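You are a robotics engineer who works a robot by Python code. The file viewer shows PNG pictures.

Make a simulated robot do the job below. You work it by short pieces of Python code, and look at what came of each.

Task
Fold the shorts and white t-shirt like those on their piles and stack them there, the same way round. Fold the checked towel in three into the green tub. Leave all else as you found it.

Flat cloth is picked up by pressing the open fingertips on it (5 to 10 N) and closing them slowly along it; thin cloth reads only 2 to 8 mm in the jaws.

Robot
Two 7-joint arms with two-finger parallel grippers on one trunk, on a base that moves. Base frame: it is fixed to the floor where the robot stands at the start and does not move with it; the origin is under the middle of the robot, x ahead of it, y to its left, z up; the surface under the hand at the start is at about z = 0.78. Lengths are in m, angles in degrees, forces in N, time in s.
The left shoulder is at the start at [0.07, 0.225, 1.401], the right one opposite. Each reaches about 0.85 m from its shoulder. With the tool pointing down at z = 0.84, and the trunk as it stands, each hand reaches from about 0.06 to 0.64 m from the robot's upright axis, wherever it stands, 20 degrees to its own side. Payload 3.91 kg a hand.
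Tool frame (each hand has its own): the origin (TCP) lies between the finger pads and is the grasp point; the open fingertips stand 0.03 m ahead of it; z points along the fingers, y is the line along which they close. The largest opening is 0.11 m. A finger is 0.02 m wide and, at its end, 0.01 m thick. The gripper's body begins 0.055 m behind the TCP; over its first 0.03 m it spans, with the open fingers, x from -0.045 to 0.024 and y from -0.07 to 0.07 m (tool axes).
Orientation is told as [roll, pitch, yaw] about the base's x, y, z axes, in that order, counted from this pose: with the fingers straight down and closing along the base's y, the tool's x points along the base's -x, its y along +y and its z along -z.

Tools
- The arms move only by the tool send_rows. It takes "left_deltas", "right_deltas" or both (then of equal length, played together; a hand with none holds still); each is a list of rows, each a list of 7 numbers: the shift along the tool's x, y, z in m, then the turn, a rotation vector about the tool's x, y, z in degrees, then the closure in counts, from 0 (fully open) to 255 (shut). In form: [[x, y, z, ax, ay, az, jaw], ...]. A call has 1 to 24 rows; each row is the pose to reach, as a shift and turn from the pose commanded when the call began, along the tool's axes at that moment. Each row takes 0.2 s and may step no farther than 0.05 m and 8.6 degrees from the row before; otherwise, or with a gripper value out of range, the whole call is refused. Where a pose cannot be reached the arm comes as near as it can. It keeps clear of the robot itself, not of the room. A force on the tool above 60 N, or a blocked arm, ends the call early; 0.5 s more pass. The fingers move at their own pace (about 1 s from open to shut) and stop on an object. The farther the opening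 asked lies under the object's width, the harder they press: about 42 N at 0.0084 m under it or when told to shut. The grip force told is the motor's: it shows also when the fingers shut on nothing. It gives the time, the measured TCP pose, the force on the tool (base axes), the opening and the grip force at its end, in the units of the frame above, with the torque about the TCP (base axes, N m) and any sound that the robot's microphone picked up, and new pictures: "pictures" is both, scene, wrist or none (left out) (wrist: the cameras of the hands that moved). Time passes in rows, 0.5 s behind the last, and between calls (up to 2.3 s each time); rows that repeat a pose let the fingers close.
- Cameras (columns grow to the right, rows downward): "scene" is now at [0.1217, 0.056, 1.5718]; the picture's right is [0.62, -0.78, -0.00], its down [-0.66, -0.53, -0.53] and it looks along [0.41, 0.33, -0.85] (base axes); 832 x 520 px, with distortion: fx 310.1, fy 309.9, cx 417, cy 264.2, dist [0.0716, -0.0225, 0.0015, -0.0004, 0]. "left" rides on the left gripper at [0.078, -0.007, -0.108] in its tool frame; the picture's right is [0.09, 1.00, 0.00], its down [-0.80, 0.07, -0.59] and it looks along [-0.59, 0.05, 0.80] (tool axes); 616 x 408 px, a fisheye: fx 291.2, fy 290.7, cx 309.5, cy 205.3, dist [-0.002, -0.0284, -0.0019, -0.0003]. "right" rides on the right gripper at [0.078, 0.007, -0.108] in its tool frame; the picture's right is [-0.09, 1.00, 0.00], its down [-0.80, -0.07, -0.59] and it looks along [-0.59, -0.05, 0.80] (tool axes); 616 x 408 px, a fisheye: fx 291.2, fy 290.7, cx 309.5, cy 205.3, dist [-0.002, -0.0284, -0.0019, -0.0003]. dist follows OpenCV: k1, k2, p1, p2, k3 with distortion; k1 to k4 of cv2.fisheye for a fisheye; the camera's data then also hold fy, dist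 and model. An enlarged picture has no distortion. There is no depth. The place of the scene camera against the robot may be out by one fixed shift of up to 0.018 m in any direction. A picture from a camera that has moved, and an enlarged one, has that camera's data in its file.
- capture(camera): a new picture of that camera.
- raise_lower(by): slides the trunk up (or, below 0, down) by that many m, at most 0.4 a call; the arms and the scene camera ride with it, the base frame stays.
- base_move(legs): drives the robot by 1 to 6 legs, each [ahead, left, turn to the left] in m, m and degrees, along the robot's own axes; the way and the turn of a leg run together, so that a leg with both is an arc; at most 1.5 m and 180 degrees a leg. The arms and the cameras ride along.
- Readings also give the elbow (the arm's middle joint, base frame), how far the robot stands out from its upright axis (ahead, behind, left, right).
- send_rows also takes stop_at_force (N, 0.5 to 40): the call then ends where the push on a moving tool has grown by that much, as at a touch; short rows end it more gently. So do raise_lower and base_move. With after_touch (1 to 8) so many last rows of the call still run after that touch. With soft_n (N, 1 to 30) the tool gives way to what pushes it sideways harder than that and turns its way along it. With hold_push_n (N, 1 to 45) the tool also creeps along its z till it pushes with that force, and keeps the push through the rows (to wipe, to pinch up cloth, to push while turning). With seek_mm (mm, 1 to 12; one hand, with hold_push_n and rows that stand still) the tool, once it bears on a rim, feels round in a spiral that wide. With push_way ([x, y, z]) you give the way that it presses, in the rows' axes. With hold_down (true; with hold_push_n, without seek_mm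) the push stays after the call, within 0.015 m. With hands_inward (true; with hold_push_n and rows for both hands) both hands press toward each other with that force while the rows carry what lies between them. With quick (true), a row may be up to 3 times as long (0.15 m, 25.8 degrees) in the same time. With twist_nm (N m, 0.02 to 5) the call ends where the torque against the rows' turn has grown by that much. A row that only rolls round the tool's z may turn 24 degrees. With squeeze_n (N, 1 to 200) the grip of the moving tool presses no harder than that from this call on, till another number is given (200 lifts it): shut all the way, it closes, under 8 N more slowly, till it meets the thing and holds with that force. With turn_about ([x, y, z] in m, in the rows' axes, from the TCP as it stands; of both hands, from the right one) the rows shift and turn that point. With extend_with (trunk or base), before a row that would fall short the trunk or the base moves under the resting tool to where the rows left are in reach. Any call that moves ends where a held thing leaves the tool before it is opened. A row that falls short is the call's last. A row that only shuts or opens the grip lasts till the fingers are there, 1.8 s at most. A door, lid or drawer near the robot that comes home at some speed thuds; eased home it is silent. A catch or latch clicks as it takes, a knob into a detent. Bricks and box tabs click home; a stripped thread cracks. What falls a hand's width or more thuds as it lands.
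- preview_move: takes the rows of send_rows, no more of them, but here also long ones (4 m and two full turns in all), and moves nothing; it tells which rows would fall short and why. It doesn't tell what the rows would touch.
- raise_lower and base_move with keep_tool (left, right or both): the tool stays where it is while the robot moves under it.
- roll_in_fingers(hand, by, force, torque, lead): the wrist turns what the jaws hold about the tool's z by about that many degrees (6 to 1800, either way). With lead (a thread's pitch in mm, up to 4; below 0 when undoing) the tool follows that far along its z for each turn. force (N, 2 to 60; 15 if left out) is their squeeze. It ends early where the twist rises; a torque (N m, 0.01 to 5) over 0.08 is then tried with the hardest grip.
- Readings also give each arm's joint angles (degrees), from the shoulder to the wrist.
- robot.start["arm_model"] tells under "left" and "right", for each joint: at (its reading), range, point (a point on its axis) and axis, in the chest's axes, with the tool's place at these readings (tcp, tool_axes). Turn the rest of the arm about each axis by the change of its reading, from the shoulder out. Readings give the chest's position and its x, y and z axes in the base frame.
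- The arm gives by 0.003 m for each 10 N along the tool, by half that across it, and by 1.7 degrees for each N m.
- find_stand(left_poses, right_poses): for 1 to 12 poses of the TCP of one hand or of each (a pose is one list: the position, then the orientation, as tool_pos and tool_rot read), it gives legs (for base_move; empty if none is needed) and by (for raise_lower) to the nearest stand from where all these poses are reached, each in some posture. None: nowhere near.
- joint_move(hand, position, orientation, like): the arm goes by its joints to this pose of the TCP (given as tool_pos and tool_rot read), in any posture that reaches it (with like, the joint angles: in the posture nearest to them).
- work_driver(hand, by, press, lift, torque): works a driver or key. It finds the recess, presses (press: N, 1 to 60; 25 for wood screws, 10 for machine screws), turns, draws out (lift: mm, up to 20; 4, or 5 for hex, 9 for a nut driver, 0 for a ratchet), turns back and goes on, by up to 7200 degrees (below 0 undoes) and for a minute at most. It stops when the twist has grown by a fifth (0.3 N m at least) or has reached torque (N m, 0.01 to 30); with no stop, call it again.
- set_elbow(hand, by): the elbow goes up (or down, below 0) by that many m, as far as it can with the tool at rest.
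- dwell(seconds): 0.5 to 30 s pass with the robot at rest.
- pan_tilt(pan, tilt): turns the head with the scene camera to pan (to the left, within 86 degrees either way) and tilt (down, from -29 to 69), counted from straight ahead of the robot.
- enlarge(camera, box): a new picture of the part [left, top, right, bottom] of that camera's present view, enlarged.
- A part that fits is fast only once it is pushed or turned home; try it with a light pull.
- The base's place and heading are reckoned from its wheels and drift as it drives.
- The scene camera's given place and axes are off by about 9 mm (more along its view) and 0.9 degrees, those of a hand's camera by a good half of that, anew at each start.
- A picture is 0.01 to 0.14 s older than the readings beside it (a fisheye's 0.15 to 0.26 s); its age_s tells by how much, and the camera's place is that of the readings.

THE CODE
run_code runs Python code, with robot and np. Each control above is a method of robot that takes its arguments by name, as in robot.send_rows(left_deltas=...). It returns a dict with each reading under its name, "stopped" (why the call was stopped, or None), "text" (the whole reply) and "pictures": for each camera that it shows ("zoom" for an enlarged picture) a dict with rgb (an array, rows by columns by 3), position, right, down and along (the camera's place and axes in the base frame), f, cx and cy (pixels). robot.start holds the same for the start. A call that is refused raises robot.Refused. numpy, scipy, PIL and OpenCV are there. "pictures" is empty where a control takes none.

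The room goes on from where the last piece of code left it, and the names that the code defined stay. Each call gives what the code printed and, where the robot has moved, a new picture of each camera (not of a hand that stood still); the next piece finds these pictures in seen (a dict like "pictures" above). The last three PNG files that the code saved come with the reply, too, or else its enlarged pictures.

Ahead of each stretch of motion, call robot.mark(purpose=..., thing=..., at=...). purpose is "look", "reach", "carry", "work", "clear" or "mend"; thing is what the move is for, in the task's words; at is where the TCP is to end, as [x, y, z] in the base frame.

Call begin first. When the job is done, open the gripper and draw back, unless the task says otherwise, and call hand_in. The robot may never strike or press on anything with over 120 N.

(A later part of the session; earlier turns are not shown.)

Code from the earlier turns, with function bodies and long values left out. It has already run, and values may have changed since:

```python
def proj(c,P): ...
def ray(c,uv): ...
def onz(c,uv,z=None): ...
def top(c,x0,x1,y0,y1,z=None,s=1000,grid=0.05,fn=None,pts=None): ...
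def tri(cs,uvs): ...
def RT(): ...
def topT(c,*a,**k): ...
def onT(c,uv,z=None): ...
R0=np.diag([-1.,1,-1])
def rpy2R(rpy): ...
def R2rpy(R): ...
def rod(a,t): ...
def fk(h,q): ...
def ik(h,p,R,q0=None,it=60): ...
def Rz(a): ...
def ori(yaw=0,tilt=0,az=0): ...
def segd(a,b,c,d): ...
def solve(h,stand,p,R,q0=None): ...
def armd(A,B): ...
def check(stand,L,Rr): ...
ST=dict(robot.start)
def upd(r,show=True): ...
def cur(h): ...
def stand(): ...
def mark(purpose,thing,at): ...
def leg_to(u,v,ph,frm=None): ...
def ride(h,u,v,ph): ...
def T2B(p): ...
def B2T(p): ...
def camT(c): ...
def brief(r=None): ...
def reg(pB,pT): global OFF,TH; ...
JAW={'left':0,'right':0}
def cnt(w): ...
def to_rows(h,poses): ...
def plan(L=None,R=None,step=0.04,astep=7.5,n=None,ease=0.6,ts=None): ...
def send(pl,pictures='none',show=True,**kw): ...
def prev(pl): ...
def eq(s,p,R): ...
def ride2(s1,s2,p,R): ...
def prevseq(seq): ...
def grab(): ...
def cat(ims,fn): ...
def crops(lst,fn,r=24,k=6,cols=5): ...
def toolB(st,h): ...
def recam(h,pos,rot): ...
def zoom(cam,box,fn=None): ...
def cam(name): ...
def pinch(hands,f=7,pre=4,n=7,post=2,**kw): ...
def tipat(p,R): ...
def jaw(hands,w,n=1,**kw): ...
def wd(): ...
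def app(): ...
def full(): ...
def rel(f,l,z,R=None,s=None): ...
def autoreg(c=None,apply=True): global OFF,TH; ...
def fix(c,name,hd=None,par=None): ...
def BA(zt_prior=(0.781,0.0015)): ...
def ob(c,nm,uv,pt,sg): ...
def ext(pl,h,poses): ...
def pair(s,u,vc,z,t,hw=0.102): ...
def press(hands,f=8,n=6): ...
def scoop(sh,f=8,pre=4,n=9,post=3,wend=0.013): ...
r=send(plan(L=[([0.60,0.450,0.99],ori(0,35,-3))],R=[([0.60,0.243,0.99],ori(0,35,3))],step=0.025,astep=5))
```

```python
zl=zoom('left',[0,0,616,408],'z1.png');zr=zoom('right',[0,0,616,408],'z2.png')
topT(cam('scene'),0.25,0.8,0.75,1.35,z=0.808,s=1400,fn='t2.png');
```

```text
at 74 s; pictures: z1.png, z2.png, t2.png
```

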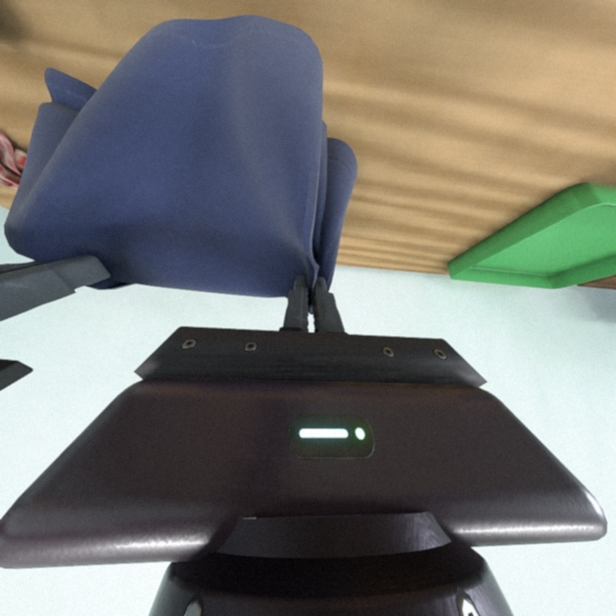

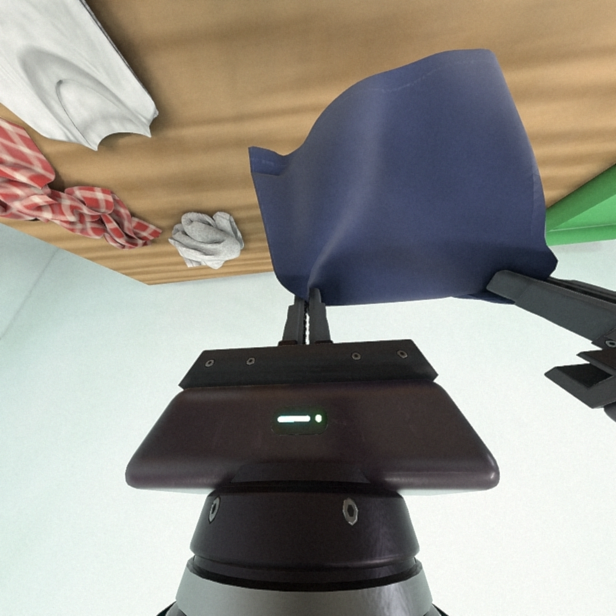

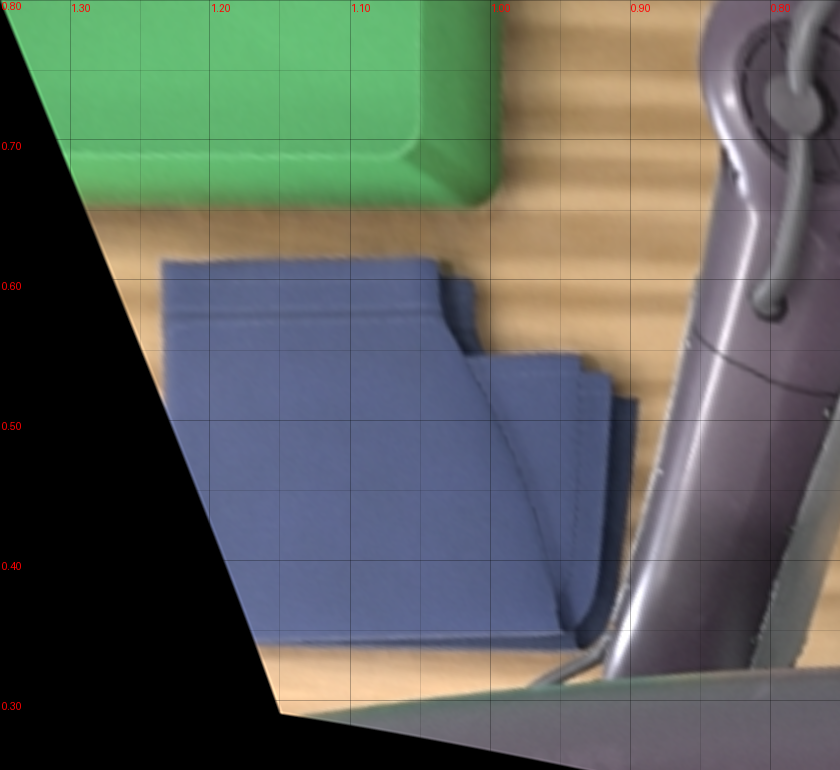

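```python
def ori2(h,roll,pitch,yaw=0): return Rz(yaw)@ori(0,pitch,0)@R0.T@ori(0,roll,-90 if h=='left' else 90)
def tip(h): p,R=cur(h);return p+0.03*R[:,2]
print(tip('left'),tip('right'))
s0=stand();s2=(-0.04,1.10,0,s0[3])
def pair2(s,u,vc,z,roll,pitch,hw=0.103):
    a=ori2('left',roll,pitch);b=ori2('right',roll,pitch)
    return (s,(tipat([u,vc+hw,z],a),a),(tipat([u,vc-hw,z],b),b))
for roll in (25,35,45):
  for pt in (35,45):
    print(roll,pt,end=' ')
    prevseq([pair2(s2,0.63,1.10,1.10,roll,35),pair2(s2,0.56,1.10,1.03,roll,pt),pair2(s2,0.46,1.10,0.93,roll,pt),pair2(s2,0.35,1.10,0.83,roll,pt),pair2(s2,0.33,1.10,0.86,roll,pt,0.14)])
```

```text
[0.61713207 0.44886458 1.10664924] [0.61781979 0.24504671 1.10644785]
25 35 every row is in reach
25 45 every row is in reach
35 35 every row is in reach
35 45 every row is in reach
45 35 every row is in reach
45 45 every row is in reach
at 75 s; pictures: scene
```

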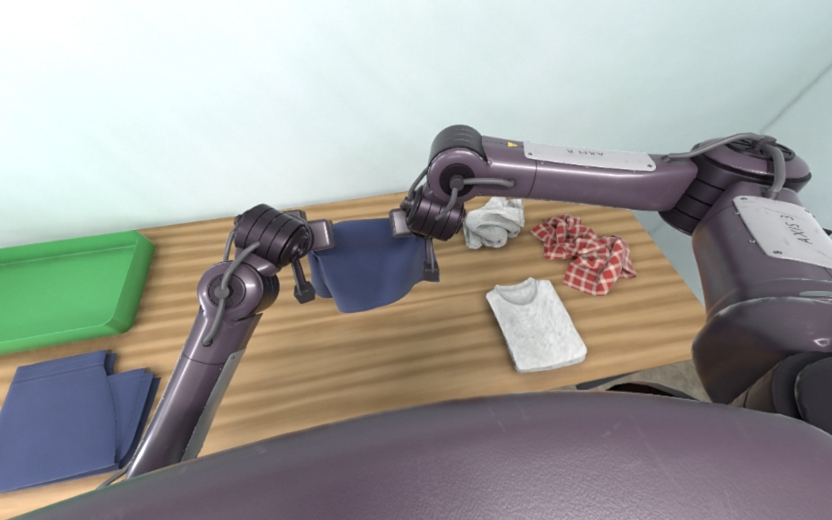

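```python
HP=np.array([[x,y,z] for x in(-0.045,0.024) for y in(-0.07,0.07) for z in(-0.055,-0.11)]+[[0.078+a,b,-0.108+c] for a in(-.022,.022) for b in(-.028,.028) for c in(-.03,.015)]+[[a,b,-0.19] for a in(-.06,.06) for b in (-.06,.06)])
def low(p,R): W=np.array(p)+HP@R.T;return W[W[:,2].argmin()].round(3)
def tp(h,t,roll,pitch,yaw=0,j=None): R=ori2(h,roll,pitch,yaw);return (tipat(t,R),R,j)
print(low(*tp('left',[0.35,1.2,0.83],40,45)[:2]),low(*tp('right',[0.35,1.0,0.83],40,45)[:2]))
mark('carry','shorts',ride('left',-0.04,1.098,0))
upd(robot.base_move(legs=[leg_to(-0.04,1.098,0)]))
autoreg()
tl,tr=tip('left'),tip('right');print(tl,tr)
tl[0]=tr[0]=0.56;tl[2]=tr[2]=1.115
pl=plan(L=[tp('left',tl,40,35)],R=[tp('right',tr,40,35)],step=0.025,astep=5)
r=prev(pl)
if 'every row' in r['text']:
    mark('carry','shorts',pl['left'][-1][0]);send(pl)
zl=zoom('left',[0,0,616,408],'z1.png');zr=zoom('right',[0,0,616,408],'z2.png');zs=zoom('scene',[260,170,500,390],'z3.png')
```

```text
[0.225 1.301 0.813] [0.225 0.899 0.813]
  L [0.456 1.199 1.132] dir [ 0.57 -0.02 -0.82] y [ 0.    1.   -0.03] F [ 0.2  0.7 -2.7] w 0.0051 gf 8.0 q [7, 14, -26, 118, -8, -85, 37]
  R [0.459 0.994 1.132] dir [ 0.57  0.03 -0.82] y [-0.02  1.    0.03] F [-0.6  1.3 -1.1] w 0.003 gf 41.9 q [72, 40, -84, 113, -73, -47, 154]
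  stand [-0.051  1.093  1.039  1.438] t 79.1
edge pts 51 v range 0.19 1.0 angle 0.51 u at robot 1.0167
stand [-0.035  1.093  0.532  1.438]
[0.48921512 1.1941168  1.10754924] [0.49001494 0.99040605 1.10734924]
rows 8 | every row is in reach
  >> left joints allow a turn about the tool's z of: [280.0, -100.0]
  >> right joints allow a turn about the tool's z of: [70.0, -300.0]
  L [0.546 1.214 1.134] dir [ 0.44 -0.64 -0.63] y [ 0.37  0.77 -0.52] F [ 1.6 -1.1 -2.9] w 0.0047 gf 6.3 q [24, 21, -8, 90, -73, -28, 78]
  R [0.546 0.972 1.134] dir [ 0.44  0.64 -0.63] y [-0.36  0.77  0.53] F [ 1.1  0.9 -1.2] w 0.003 gf 41.9 q [63, 57, -79, 98, -31, 2, 110]
  stand [-0.035  1.094  0.532  1.438] t 82.8
at 84 s; pictures: scene, right, left, z1.png, z2.png, z3.png
```

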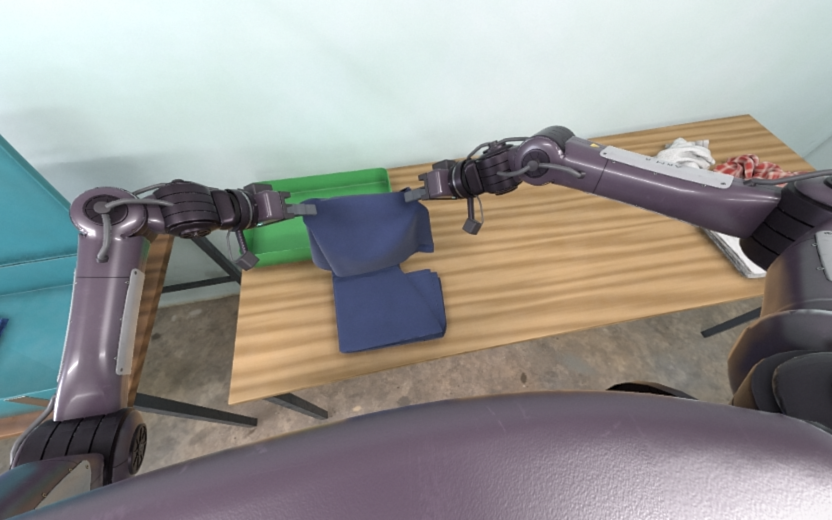

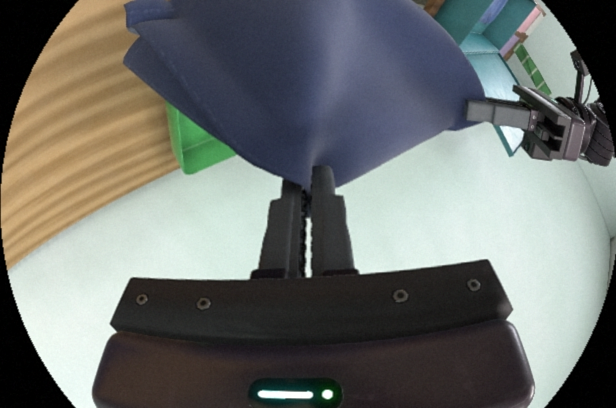

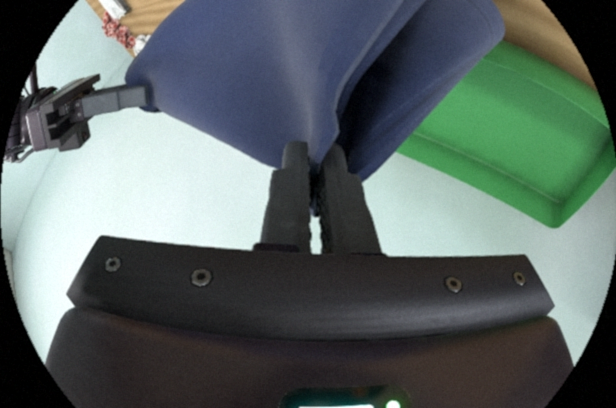

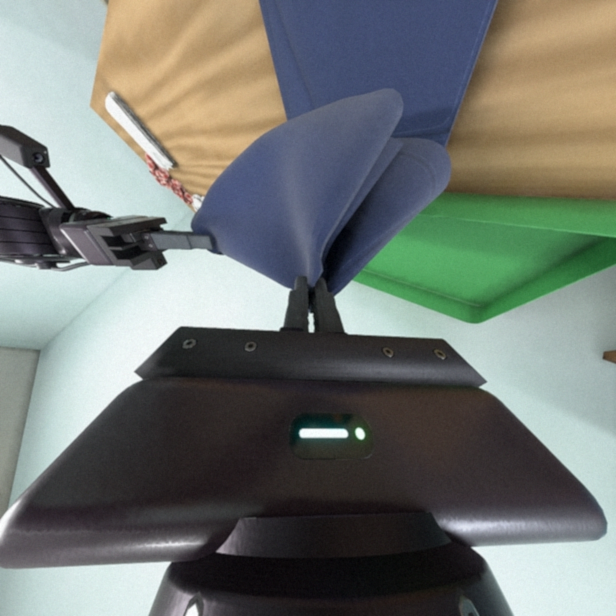

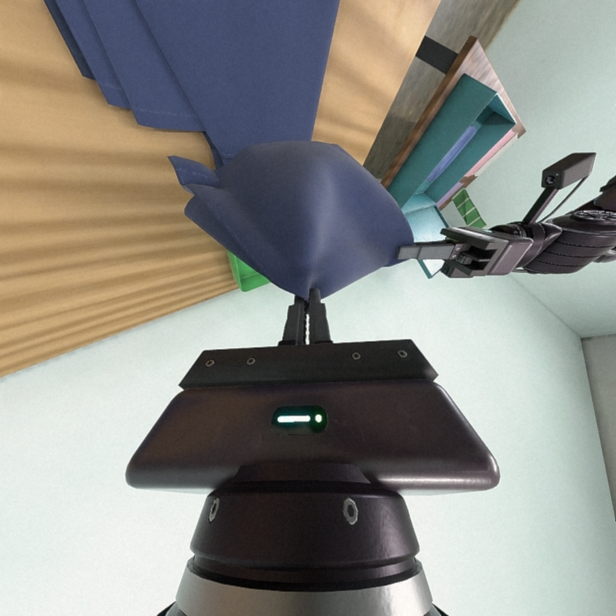

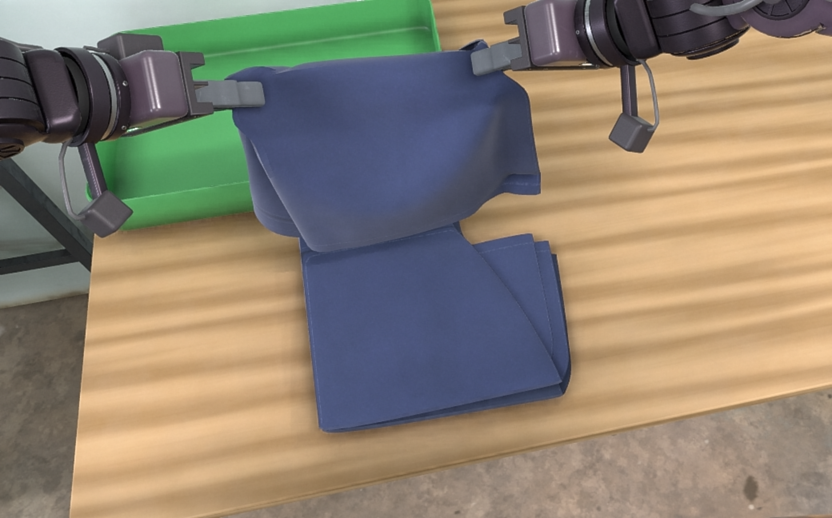

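```python
def T3(cs,uvs): p,e=tri(cs,uvs);return B2T(p).round(3),e
print('hem left',T3([zl,zs],[(392,89),(315,251)]),'waist left',T3([zl,zs],[(445,152),(268,233)]))
print('hem right',T3([zr,zs],[(168,156),(540,194)]),'hem left2',T3([zr,zs],[(335,145),(315,251)]))
print('pile waist left',T3([zl,zs],[(446,146),(302,252)]),'pile hem r',T3([zr,zs],[(135,123),(533,234)]),T3([zr,zs],[(108,102),(549,241)]),T3([zr,zs],[(82,76),(557,254)]))
print('elbows',B2T(ST['left_elbow']),B2T(ST['right_elbow']))
topT(zs,0.25,0.75,0.8,1.4,z=0.808,s=1500,fn='t1.png')
topT(cam('scene'),-0.1,1.1,1.2,2.4,z=0.78,s=600,fn='t2.png');
```

```text
hem left (array([0.503, 1.182, 0.939]), [0.0009, 0.0009]) waist left (array([0.56 , 1.238, 0.905]), [0.0022, 0.0022])
hem right (array([0.524, 0.936, 0.945]), [0.0001, 0.0001]) hem left2 (array([0.514, 1.185, 0.916]), [0.0031, 0.0031])
pile waist left (array([0.598, 1.223, 0.792]), [0.0055, 0.0055]) pile hem r (array([0.554, 0.932, 0.803]), [0.0004, 0.0004]) (array([0.538, 0.916, 0.808]), [0.0004, 0.0004]) (array([0.529, 0.906, 0.787]), [0.0004, 0.0004])
elbows [0.16229728 1.4292412  1.191     ] [0.20098666 0.63288504 1.358     ]
at 86 s; pictures: t1.png, t2.png
```

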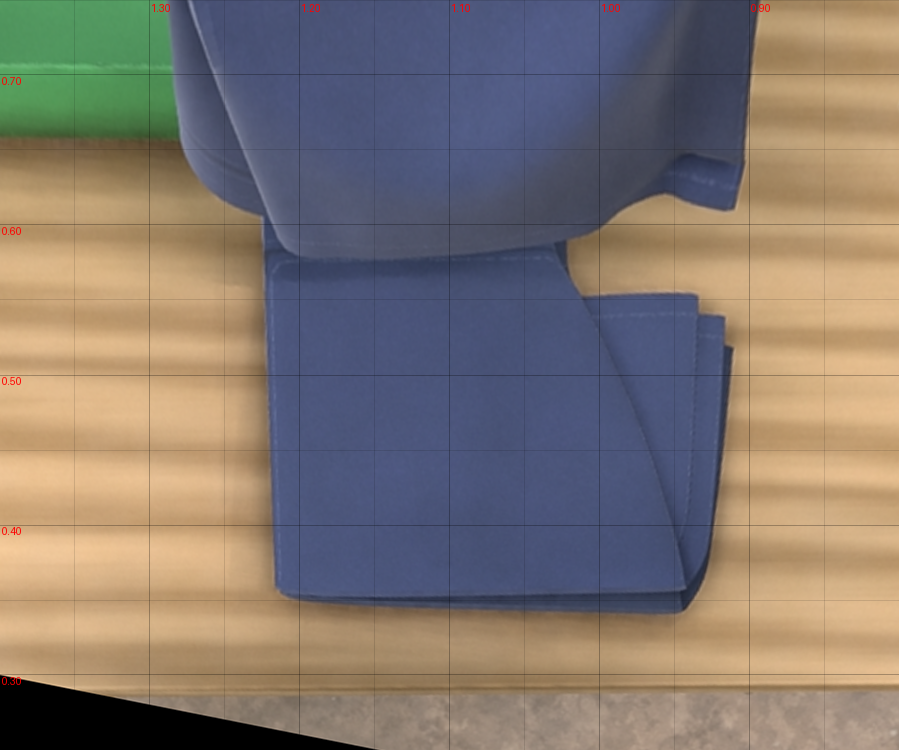

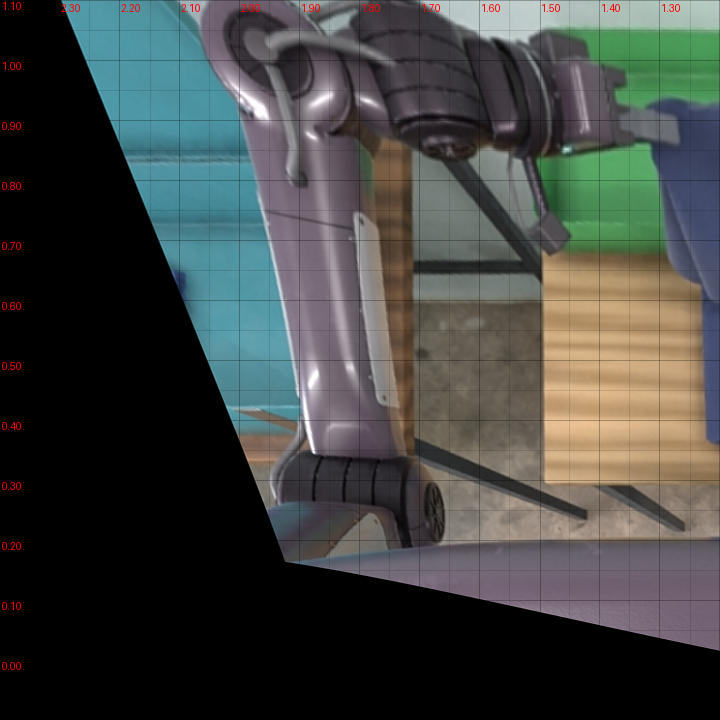

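```python
vl,vr=1.190,0.986
def lay(path,**k): return plan(L=[tp('left',[u,vl,z],ro,pt) for u,z,ro,pt in path],R=[tp('right',[u,vr,z],ro,pt) for u,z,ro,pt in path],**k)
P1=[(0.66,1.145,37,48),(0.77,1.135,33,60)]
P2=[(0.77,1.07,33,60),(0.745,1.02,33,60),(0.69,0.98,35,55),(0.60,0.945,38,50),(0.50,0.905,40,45),(0.42,0.865,40,42),(0.365,0.832,40,38)]
prev(lay(P1+P2,step=0.03))
print(low(*tp('left',[0.365,vl,0.832],40,38)[:2]),low(*tp('left',[0.69,vl,0.98],35,55)[:2]))
```

```text
rows 25 | every row is in reach
[0.239 1.291 0.831] [0.563 1.283 0.947]
at 86 s; pictures: scene
```

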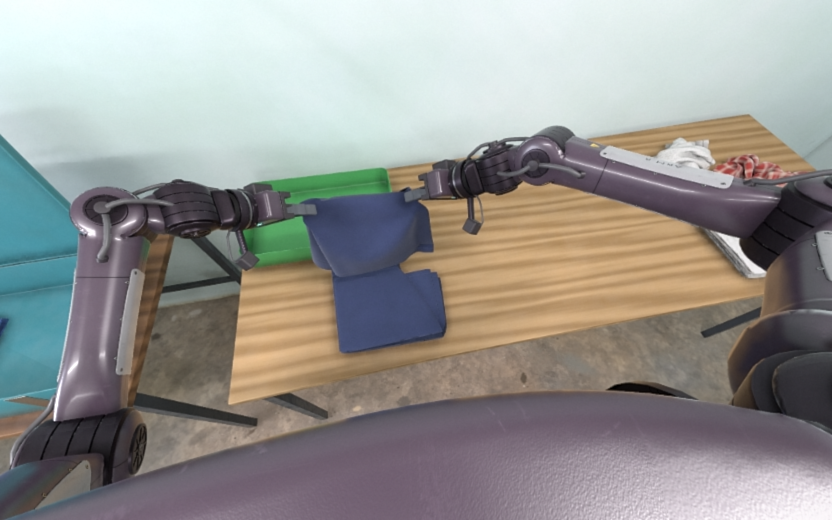

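```python
mark('carry','shorts',tp('left',[0.60,vl,0.945],38,50)[0])
r=send(lay(P1+P2[:4],step=0.028))
zl=zoom('left',[0,0,616,408],'z1.png');zr=zoom('right',[0,0,616,408],'z2.png');zs=zoom('scene',[260,170,500,390],'z3.png')
```

```text
>> left joints allow a turn about the tool's z of: [300.0, -140.0]
  >> right joints allow a turn about the tool's z of: [170.0, -300.0]
  L [0.582 1.207 0.961] dir [ 0.61 -0.61 -0.51] y [ 0.47  0.79 -0.39] F [ 3.7 -0.4 -2.1] w 0.0047 gf 5.7 q [19, 16, -17, 62, -39, -7, 35]
  R [0.581 0.968 0.961] dir [ 0.6   0.62 -0.5 ] y [-0.48  0.78  0.4 ] F [ 2.4 -0.2 -1.4] w 0.003 gf 41.9 q [45, 40, -85, 68, -1, 10, 86]
  stand [-0.035  1.094  0.532  1.439] t 90.3
at 90 s; pictures: scene, right, left, z1.png, z2.png, z3.png
```

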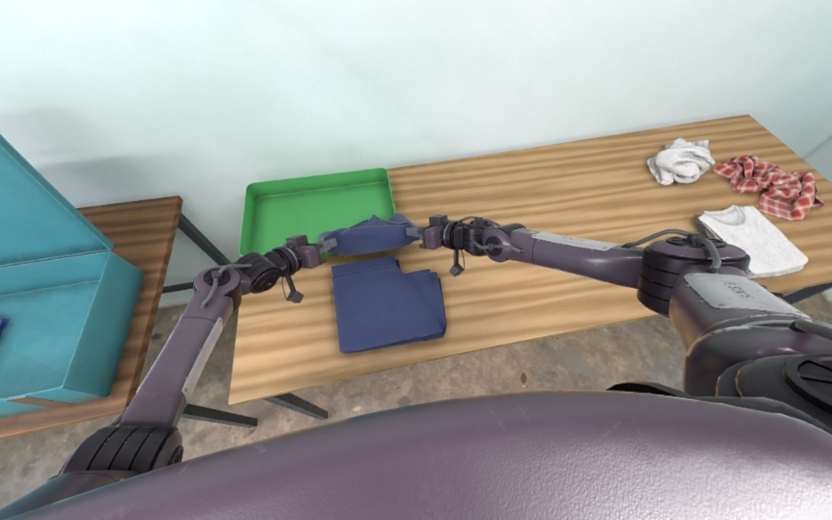

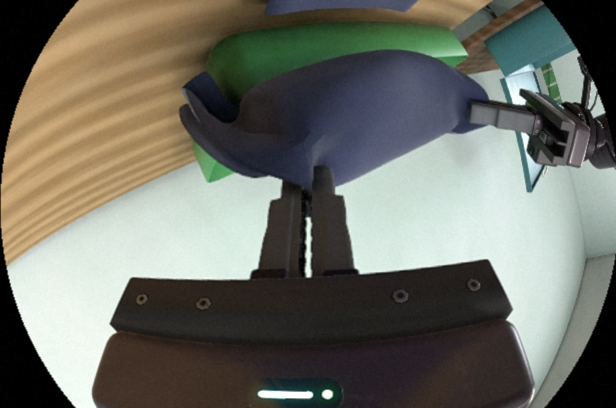

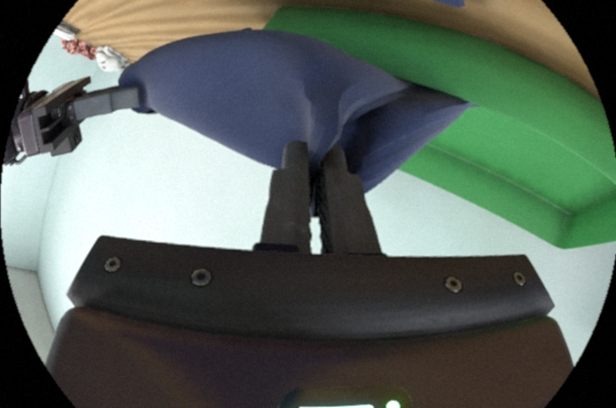

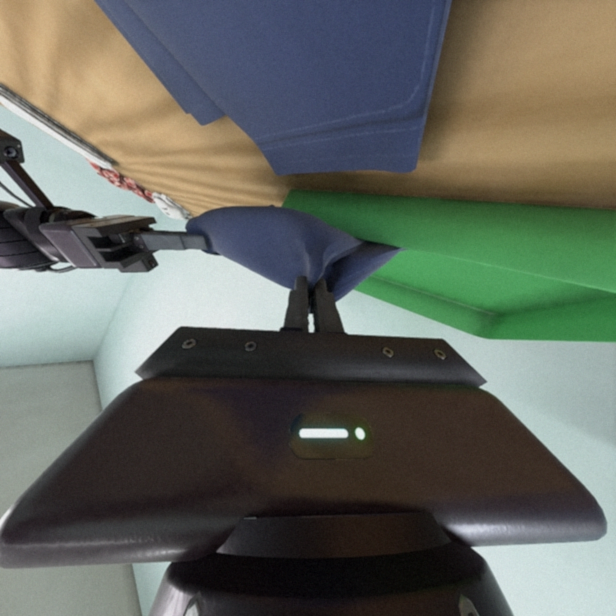

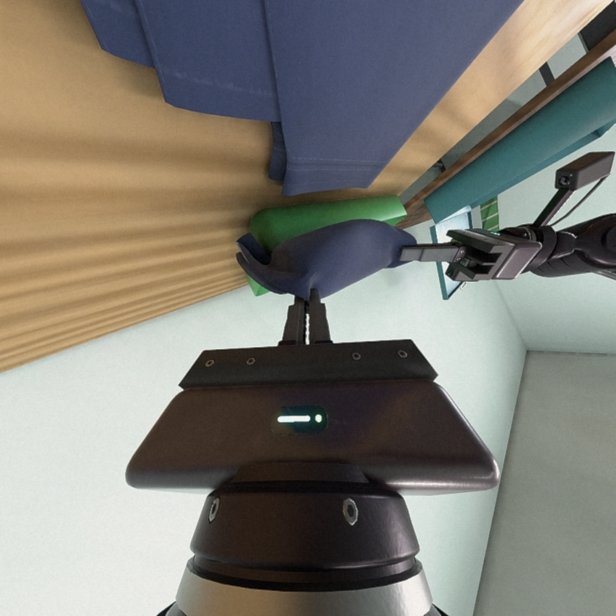

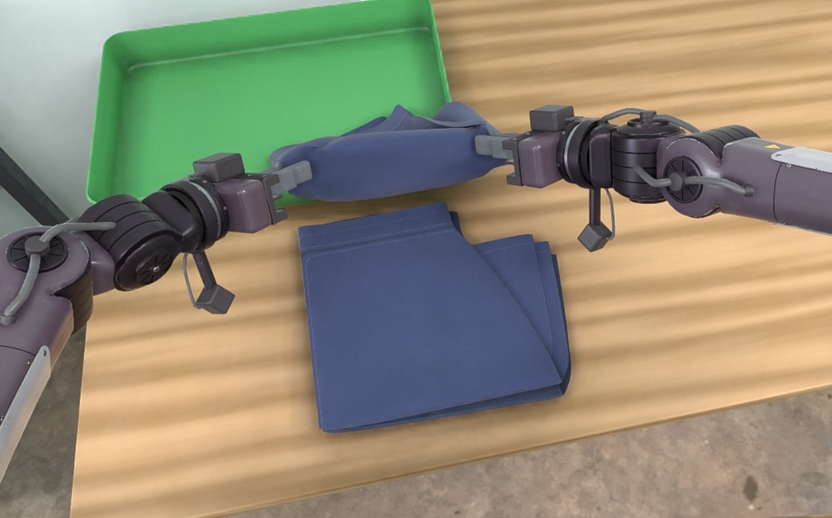

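```python
mark('carry','shorts',tp('left',[0.385,vl,0.85],40,40)[0])
r=send(lay([(0.50,0.915,40,45),(0.43,0.88,40,42),(0.385,0.85,40,40)],step=0.022))
zl=zoom('left',[0,0,616,408],'z1.png');zr=zoom('right',[0,0,616,408],'z2.png');zs=zoom('scene',[260,190,500,390],'z3.png')
```

```text
>> left joints allow a turn about the tool's z of: [280.0, -150.0]
  >> right joints allow a turn about the tool's z of: [160.0, -280.0]
  L [0.37  1.211 0.867] dir [ 0.49 -0.65 -0.58] y [ 0.42  0.76 -0.49] F [ 3.9 -1.9 -0.4] w 0.0047 gf 5.5 q [-12, 21, -15, 81, -37, -4, 35]
  R [0.37  0.966 0.867] dir [ 0.49  0.64 -0.59] y [-0.41  0.77  0.49] F [ 2.1 -0.1  1.6] w 0.003 gf 41.9 q [26, 50, -90, 84, 11, 6, 82]
  stand [-0.035  1.094  0.532  1.439] t 93.6
at 94 s; pictures: scene, right, left, z1.png, z2.png, z3.png
```

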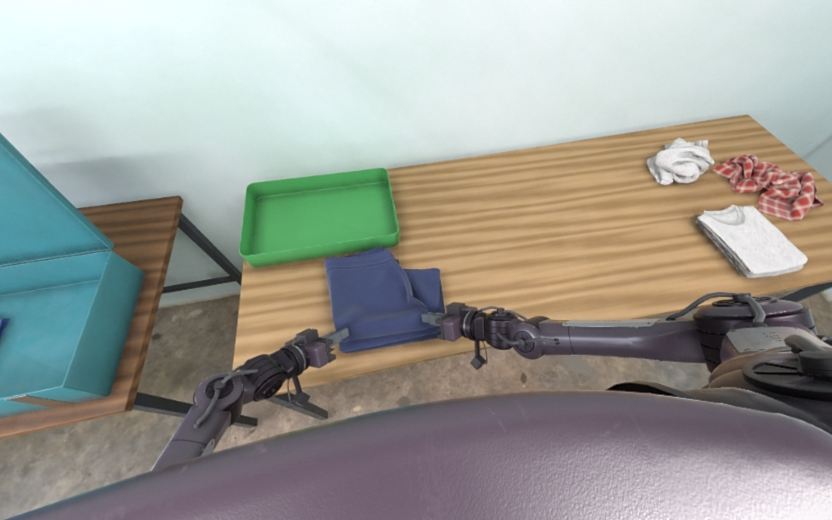

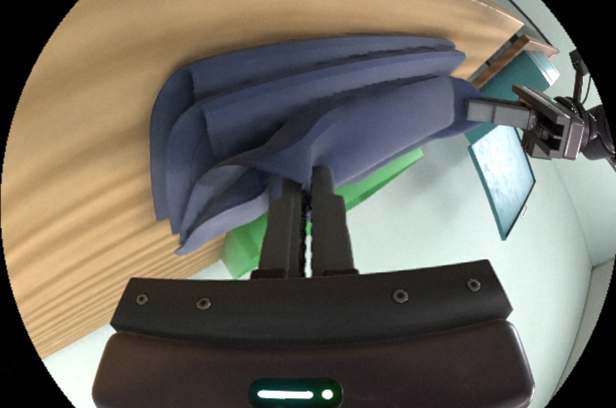

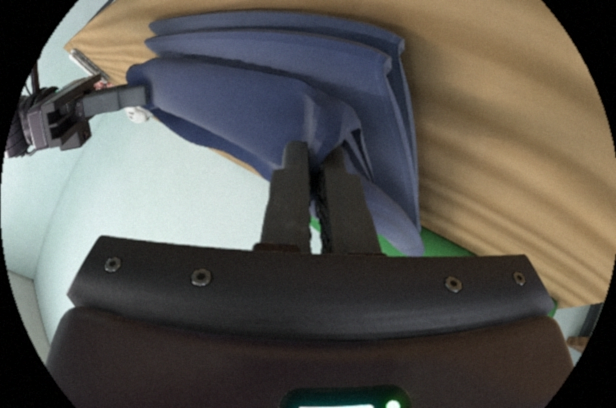

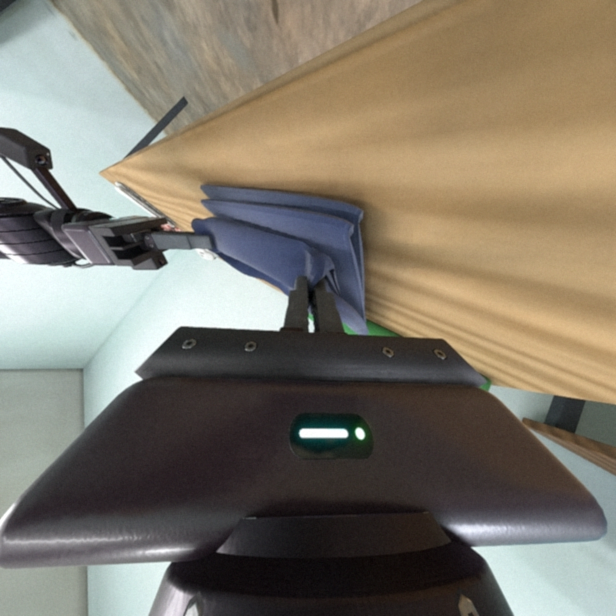

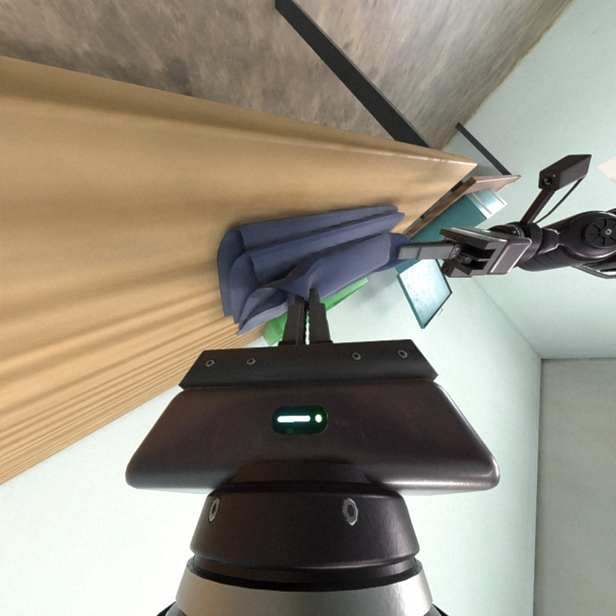

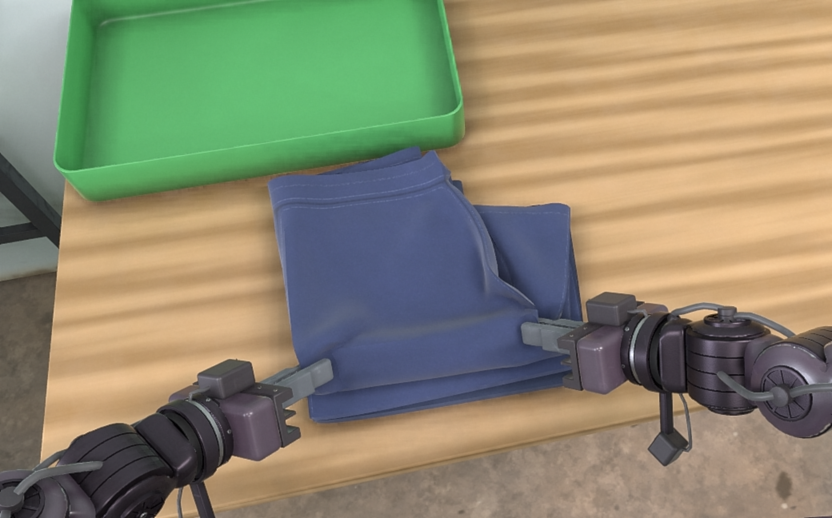

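```python
topT(zs,0.25,0.75,0.8,1.4,z=0.822,s=1500,fn='t1.png',pts=[tip('left'),tip('right')])
zoom('right',[130,20,480,270],'z1.png');zoom('left',[120,0,460,270],'z2.png');
```

```text
at 94 s; pictures: t1.png, z1.png, z2.png
```

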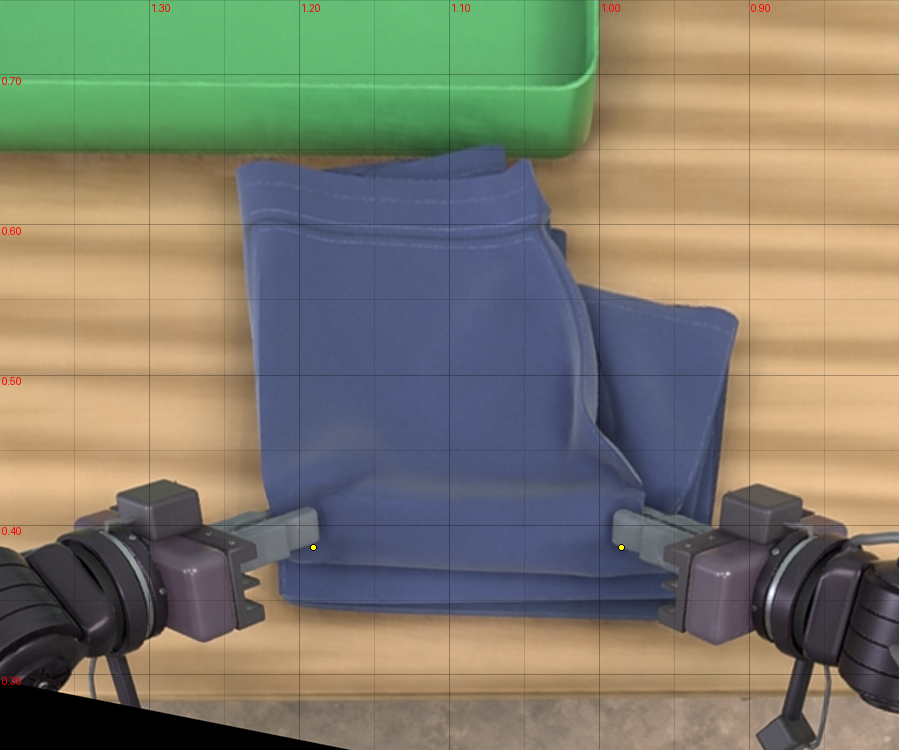

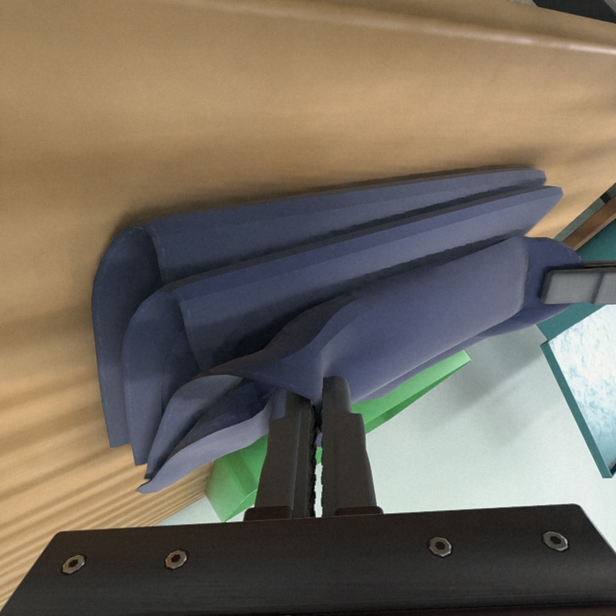

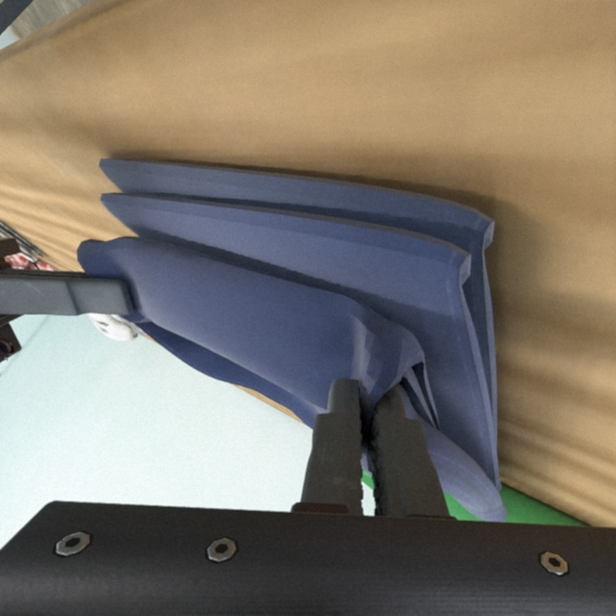

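```python
def lowon(p,R):
    W=np.array(p)+HP@R.T;W=W[W[:,0]>0.27];return W[W[:,2].argmin()].round(3)
print(lowon(*tp('left',[0.36,vl,0.829],40,45)[:2]))
mark('carry','shorts',tp('left',[0.36,vl,0.829],40,45)[0])
r=send(lay([(0.36,0.83,40,45)],n=4))
mark('clear','shorts',[0.32,1.28,0.92])
jaw(['left','right'],0.028)
pl=plan(L=[tp('left',[0.352,vl+0.05,0.842],42,42),tp('left',[0.345,vl+0.085,0.90],30,32)],R=[tp('right',[0.352,vr-0.055,0.842],42,42),tp('right',[0.345,vr-0.09,0.90],30,32)],step=0.025)
send(pl)
zs=zoom('scene',[280,210,480,375],'z3.png')
topT(zs,0.25,0.75,0.8,1.4,z=0.822,s=1500,fn='t1.png');
```

```text
[0.329 1.298 0.826]
  >> left joints allow a turn about the tool's z of: [280.0, -160.0]
  >> right joints allow a turn about the tool's z of: [170.0, -280.0]
  L [0.345 1.21  0.847] dir [ 0.54 -0.65 -0.54] y [ 0.46  0.76 -0.46] F [ 6.1 -0.4  0.9] w 0.0047 gf 5.8 q [-16, 20, -16, 78, -33, 3, 28]
  R [0.344 0.966 0.848] dir [ 0.54  0.64 -0.54] y [-0.46  0.76  0.45] F [4.2 0.  2.9] w 0.003 gf 42.0 q [20, 47, -91, 80, 20, 9, 77]
  stand [-0.035  1.094  0.532  1.439] t 94.9
  >> left joints allow a turn about the tool's z of: [250.0, -150.0]
  >> right joints allow a turn about the tool's z of: [90.0, -270.0]
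  L [0.331 1.29  0.921] dir [ 0.46 -0.5  -0.73] y [ 0.26  0.86 -0.43] F [ 2.1 -0.8 -2.3] w 0.0277 gf 0.0 q [-26, 31, -4, 102, -40, -17, 51]
  R [0.333 0.881 0.922] dir [ 0.45  0.49 -0.74] y [-0.26  0.87  0.42] F [-0.7 -0.1 -0.5] w 0.0281 gf 0.0 q [26, 70, -86, 105, 2, -6, 88]
  stand [-0.035  1.094  0.532  1.439] t 97.9
at 98 s; pictures: scene, right, left, z3.png, t1.png
```

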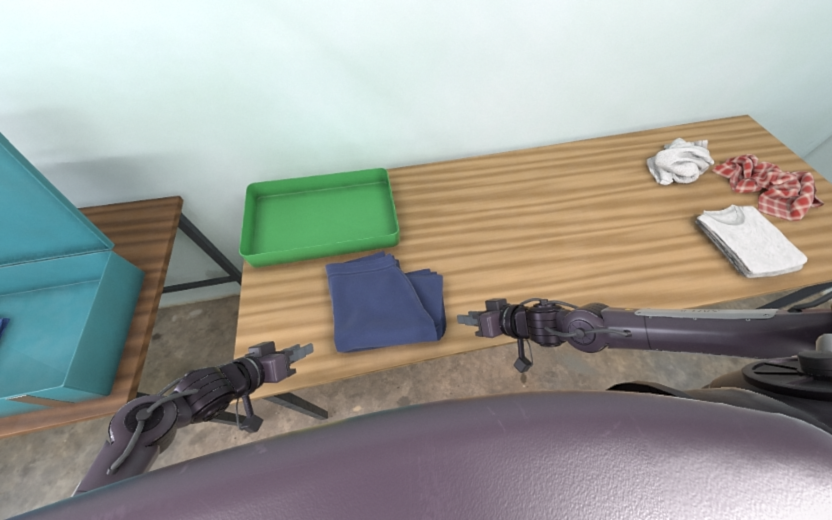

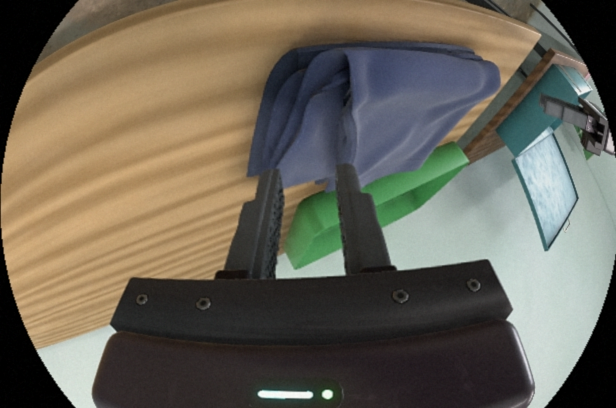

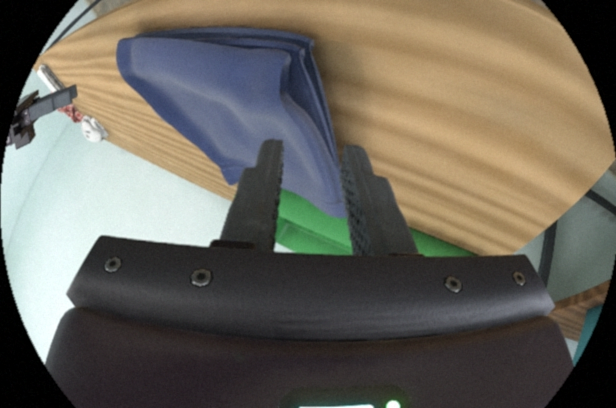

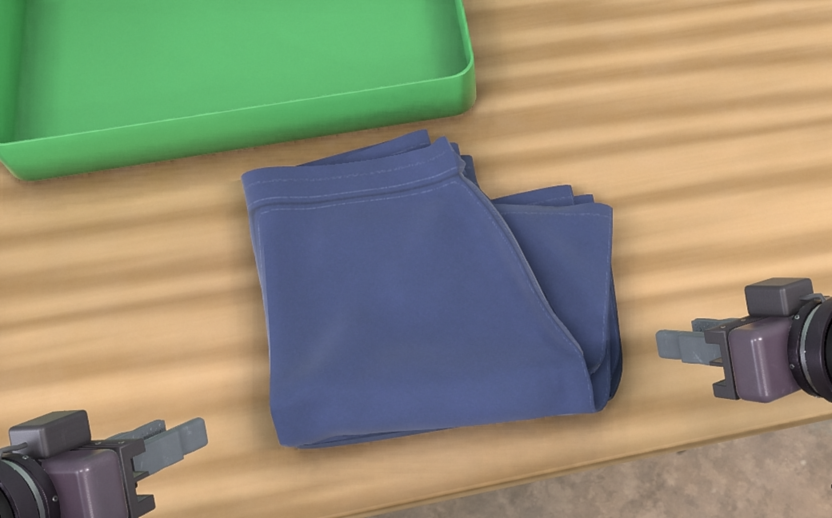

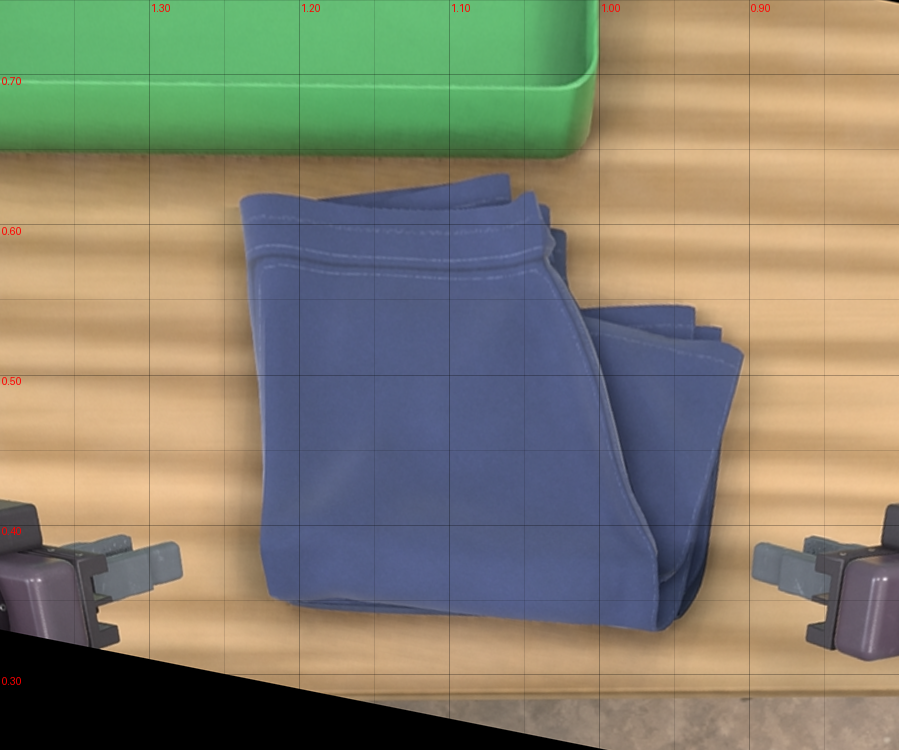

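```python
zoom('right',[235,20,505,230],'z1.png');zoom('left',[105,10,365,230],'z2.png');zoom('scene',[635,125,832,290],'z3.png');
```

```text
at 98 s; pictures: z1.png, z2.png, z3.png
```

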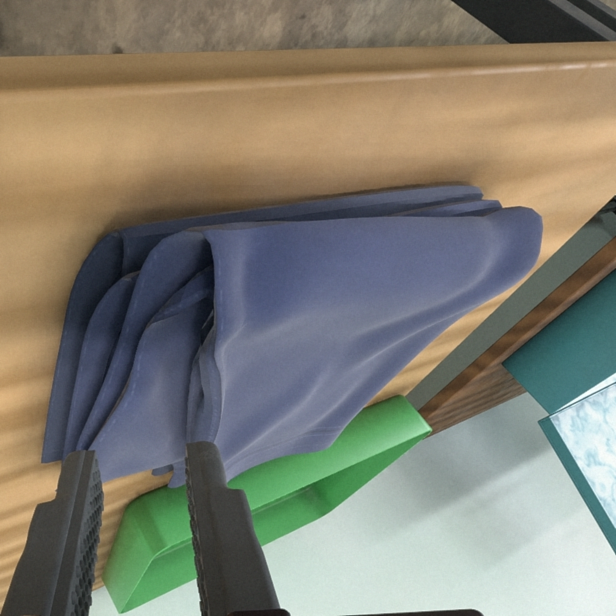

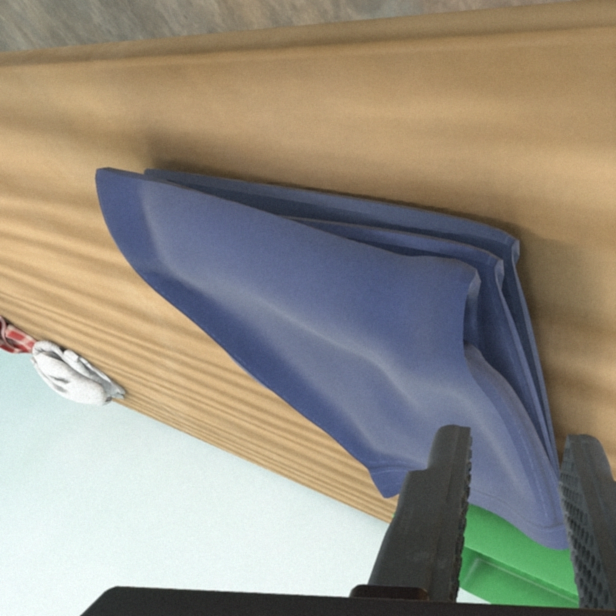

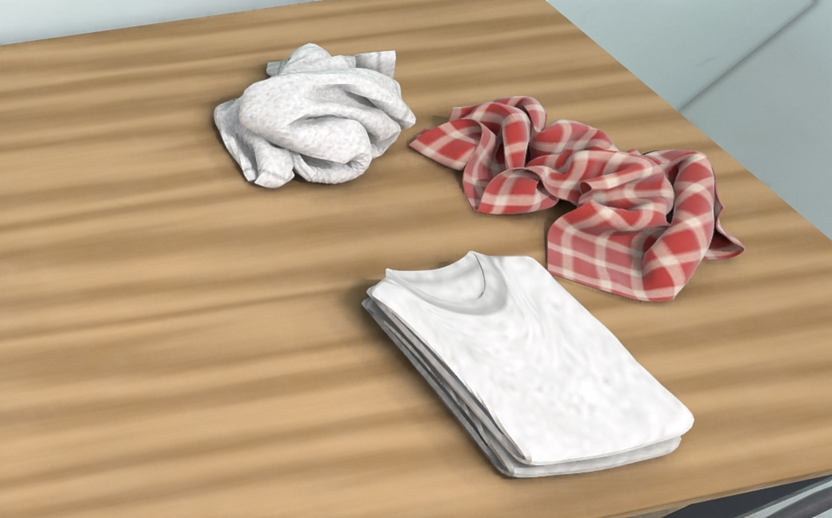

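```python
mark('reach','white t-shirt',ride('right',0.16,0.16,0))
upd(robot.base_move(legs=[leg_to(0.16,0.16,0)]))
autoreg()
sc=cam('scene')
uv=proj(camT(sc),np.array([0.82,-0.08,0.81]))[0];print(uv)
zs=zoom('scene',[uv[0]-65,uv[1]-42,uv[0]+65,uv[1]+42],'z1.png')
topT(sc,0.25,1.05,-0.6,1.0,z=0.785,s=850,fn='t2.png');
```

```text
L [0.526 0.369 0.921] dir [ 0.46 -0.5  -0.74] y [ 0.26  0.87 -0.42] F [ 2.9 -0.  -0.8] w 0.0277 gf 0.1 q [-26, 31, -4, 103, -40, -18, 51]
  R [ 0.529 -0.04   0.922] dir [ 0.45  0.49 -0.74] y [-0.26  0.87  0.42] F [ 0.1 -0.8 -0.4] w 0.0281 gf 0.1 q [26, 70, -86, 105, 2, -6, 88]
  stand [0.157 0.175 0.832 1.439] t 103.3
edge pts 300 v range -0.5 1.0 angle 0.44 u at robot 1.0432
stand [0.146 0.175 0.394 1.439]
[451.24798061 240.9286227 ]
at 103 s; pictures: scene, right, left, z1.png, t2.png
```

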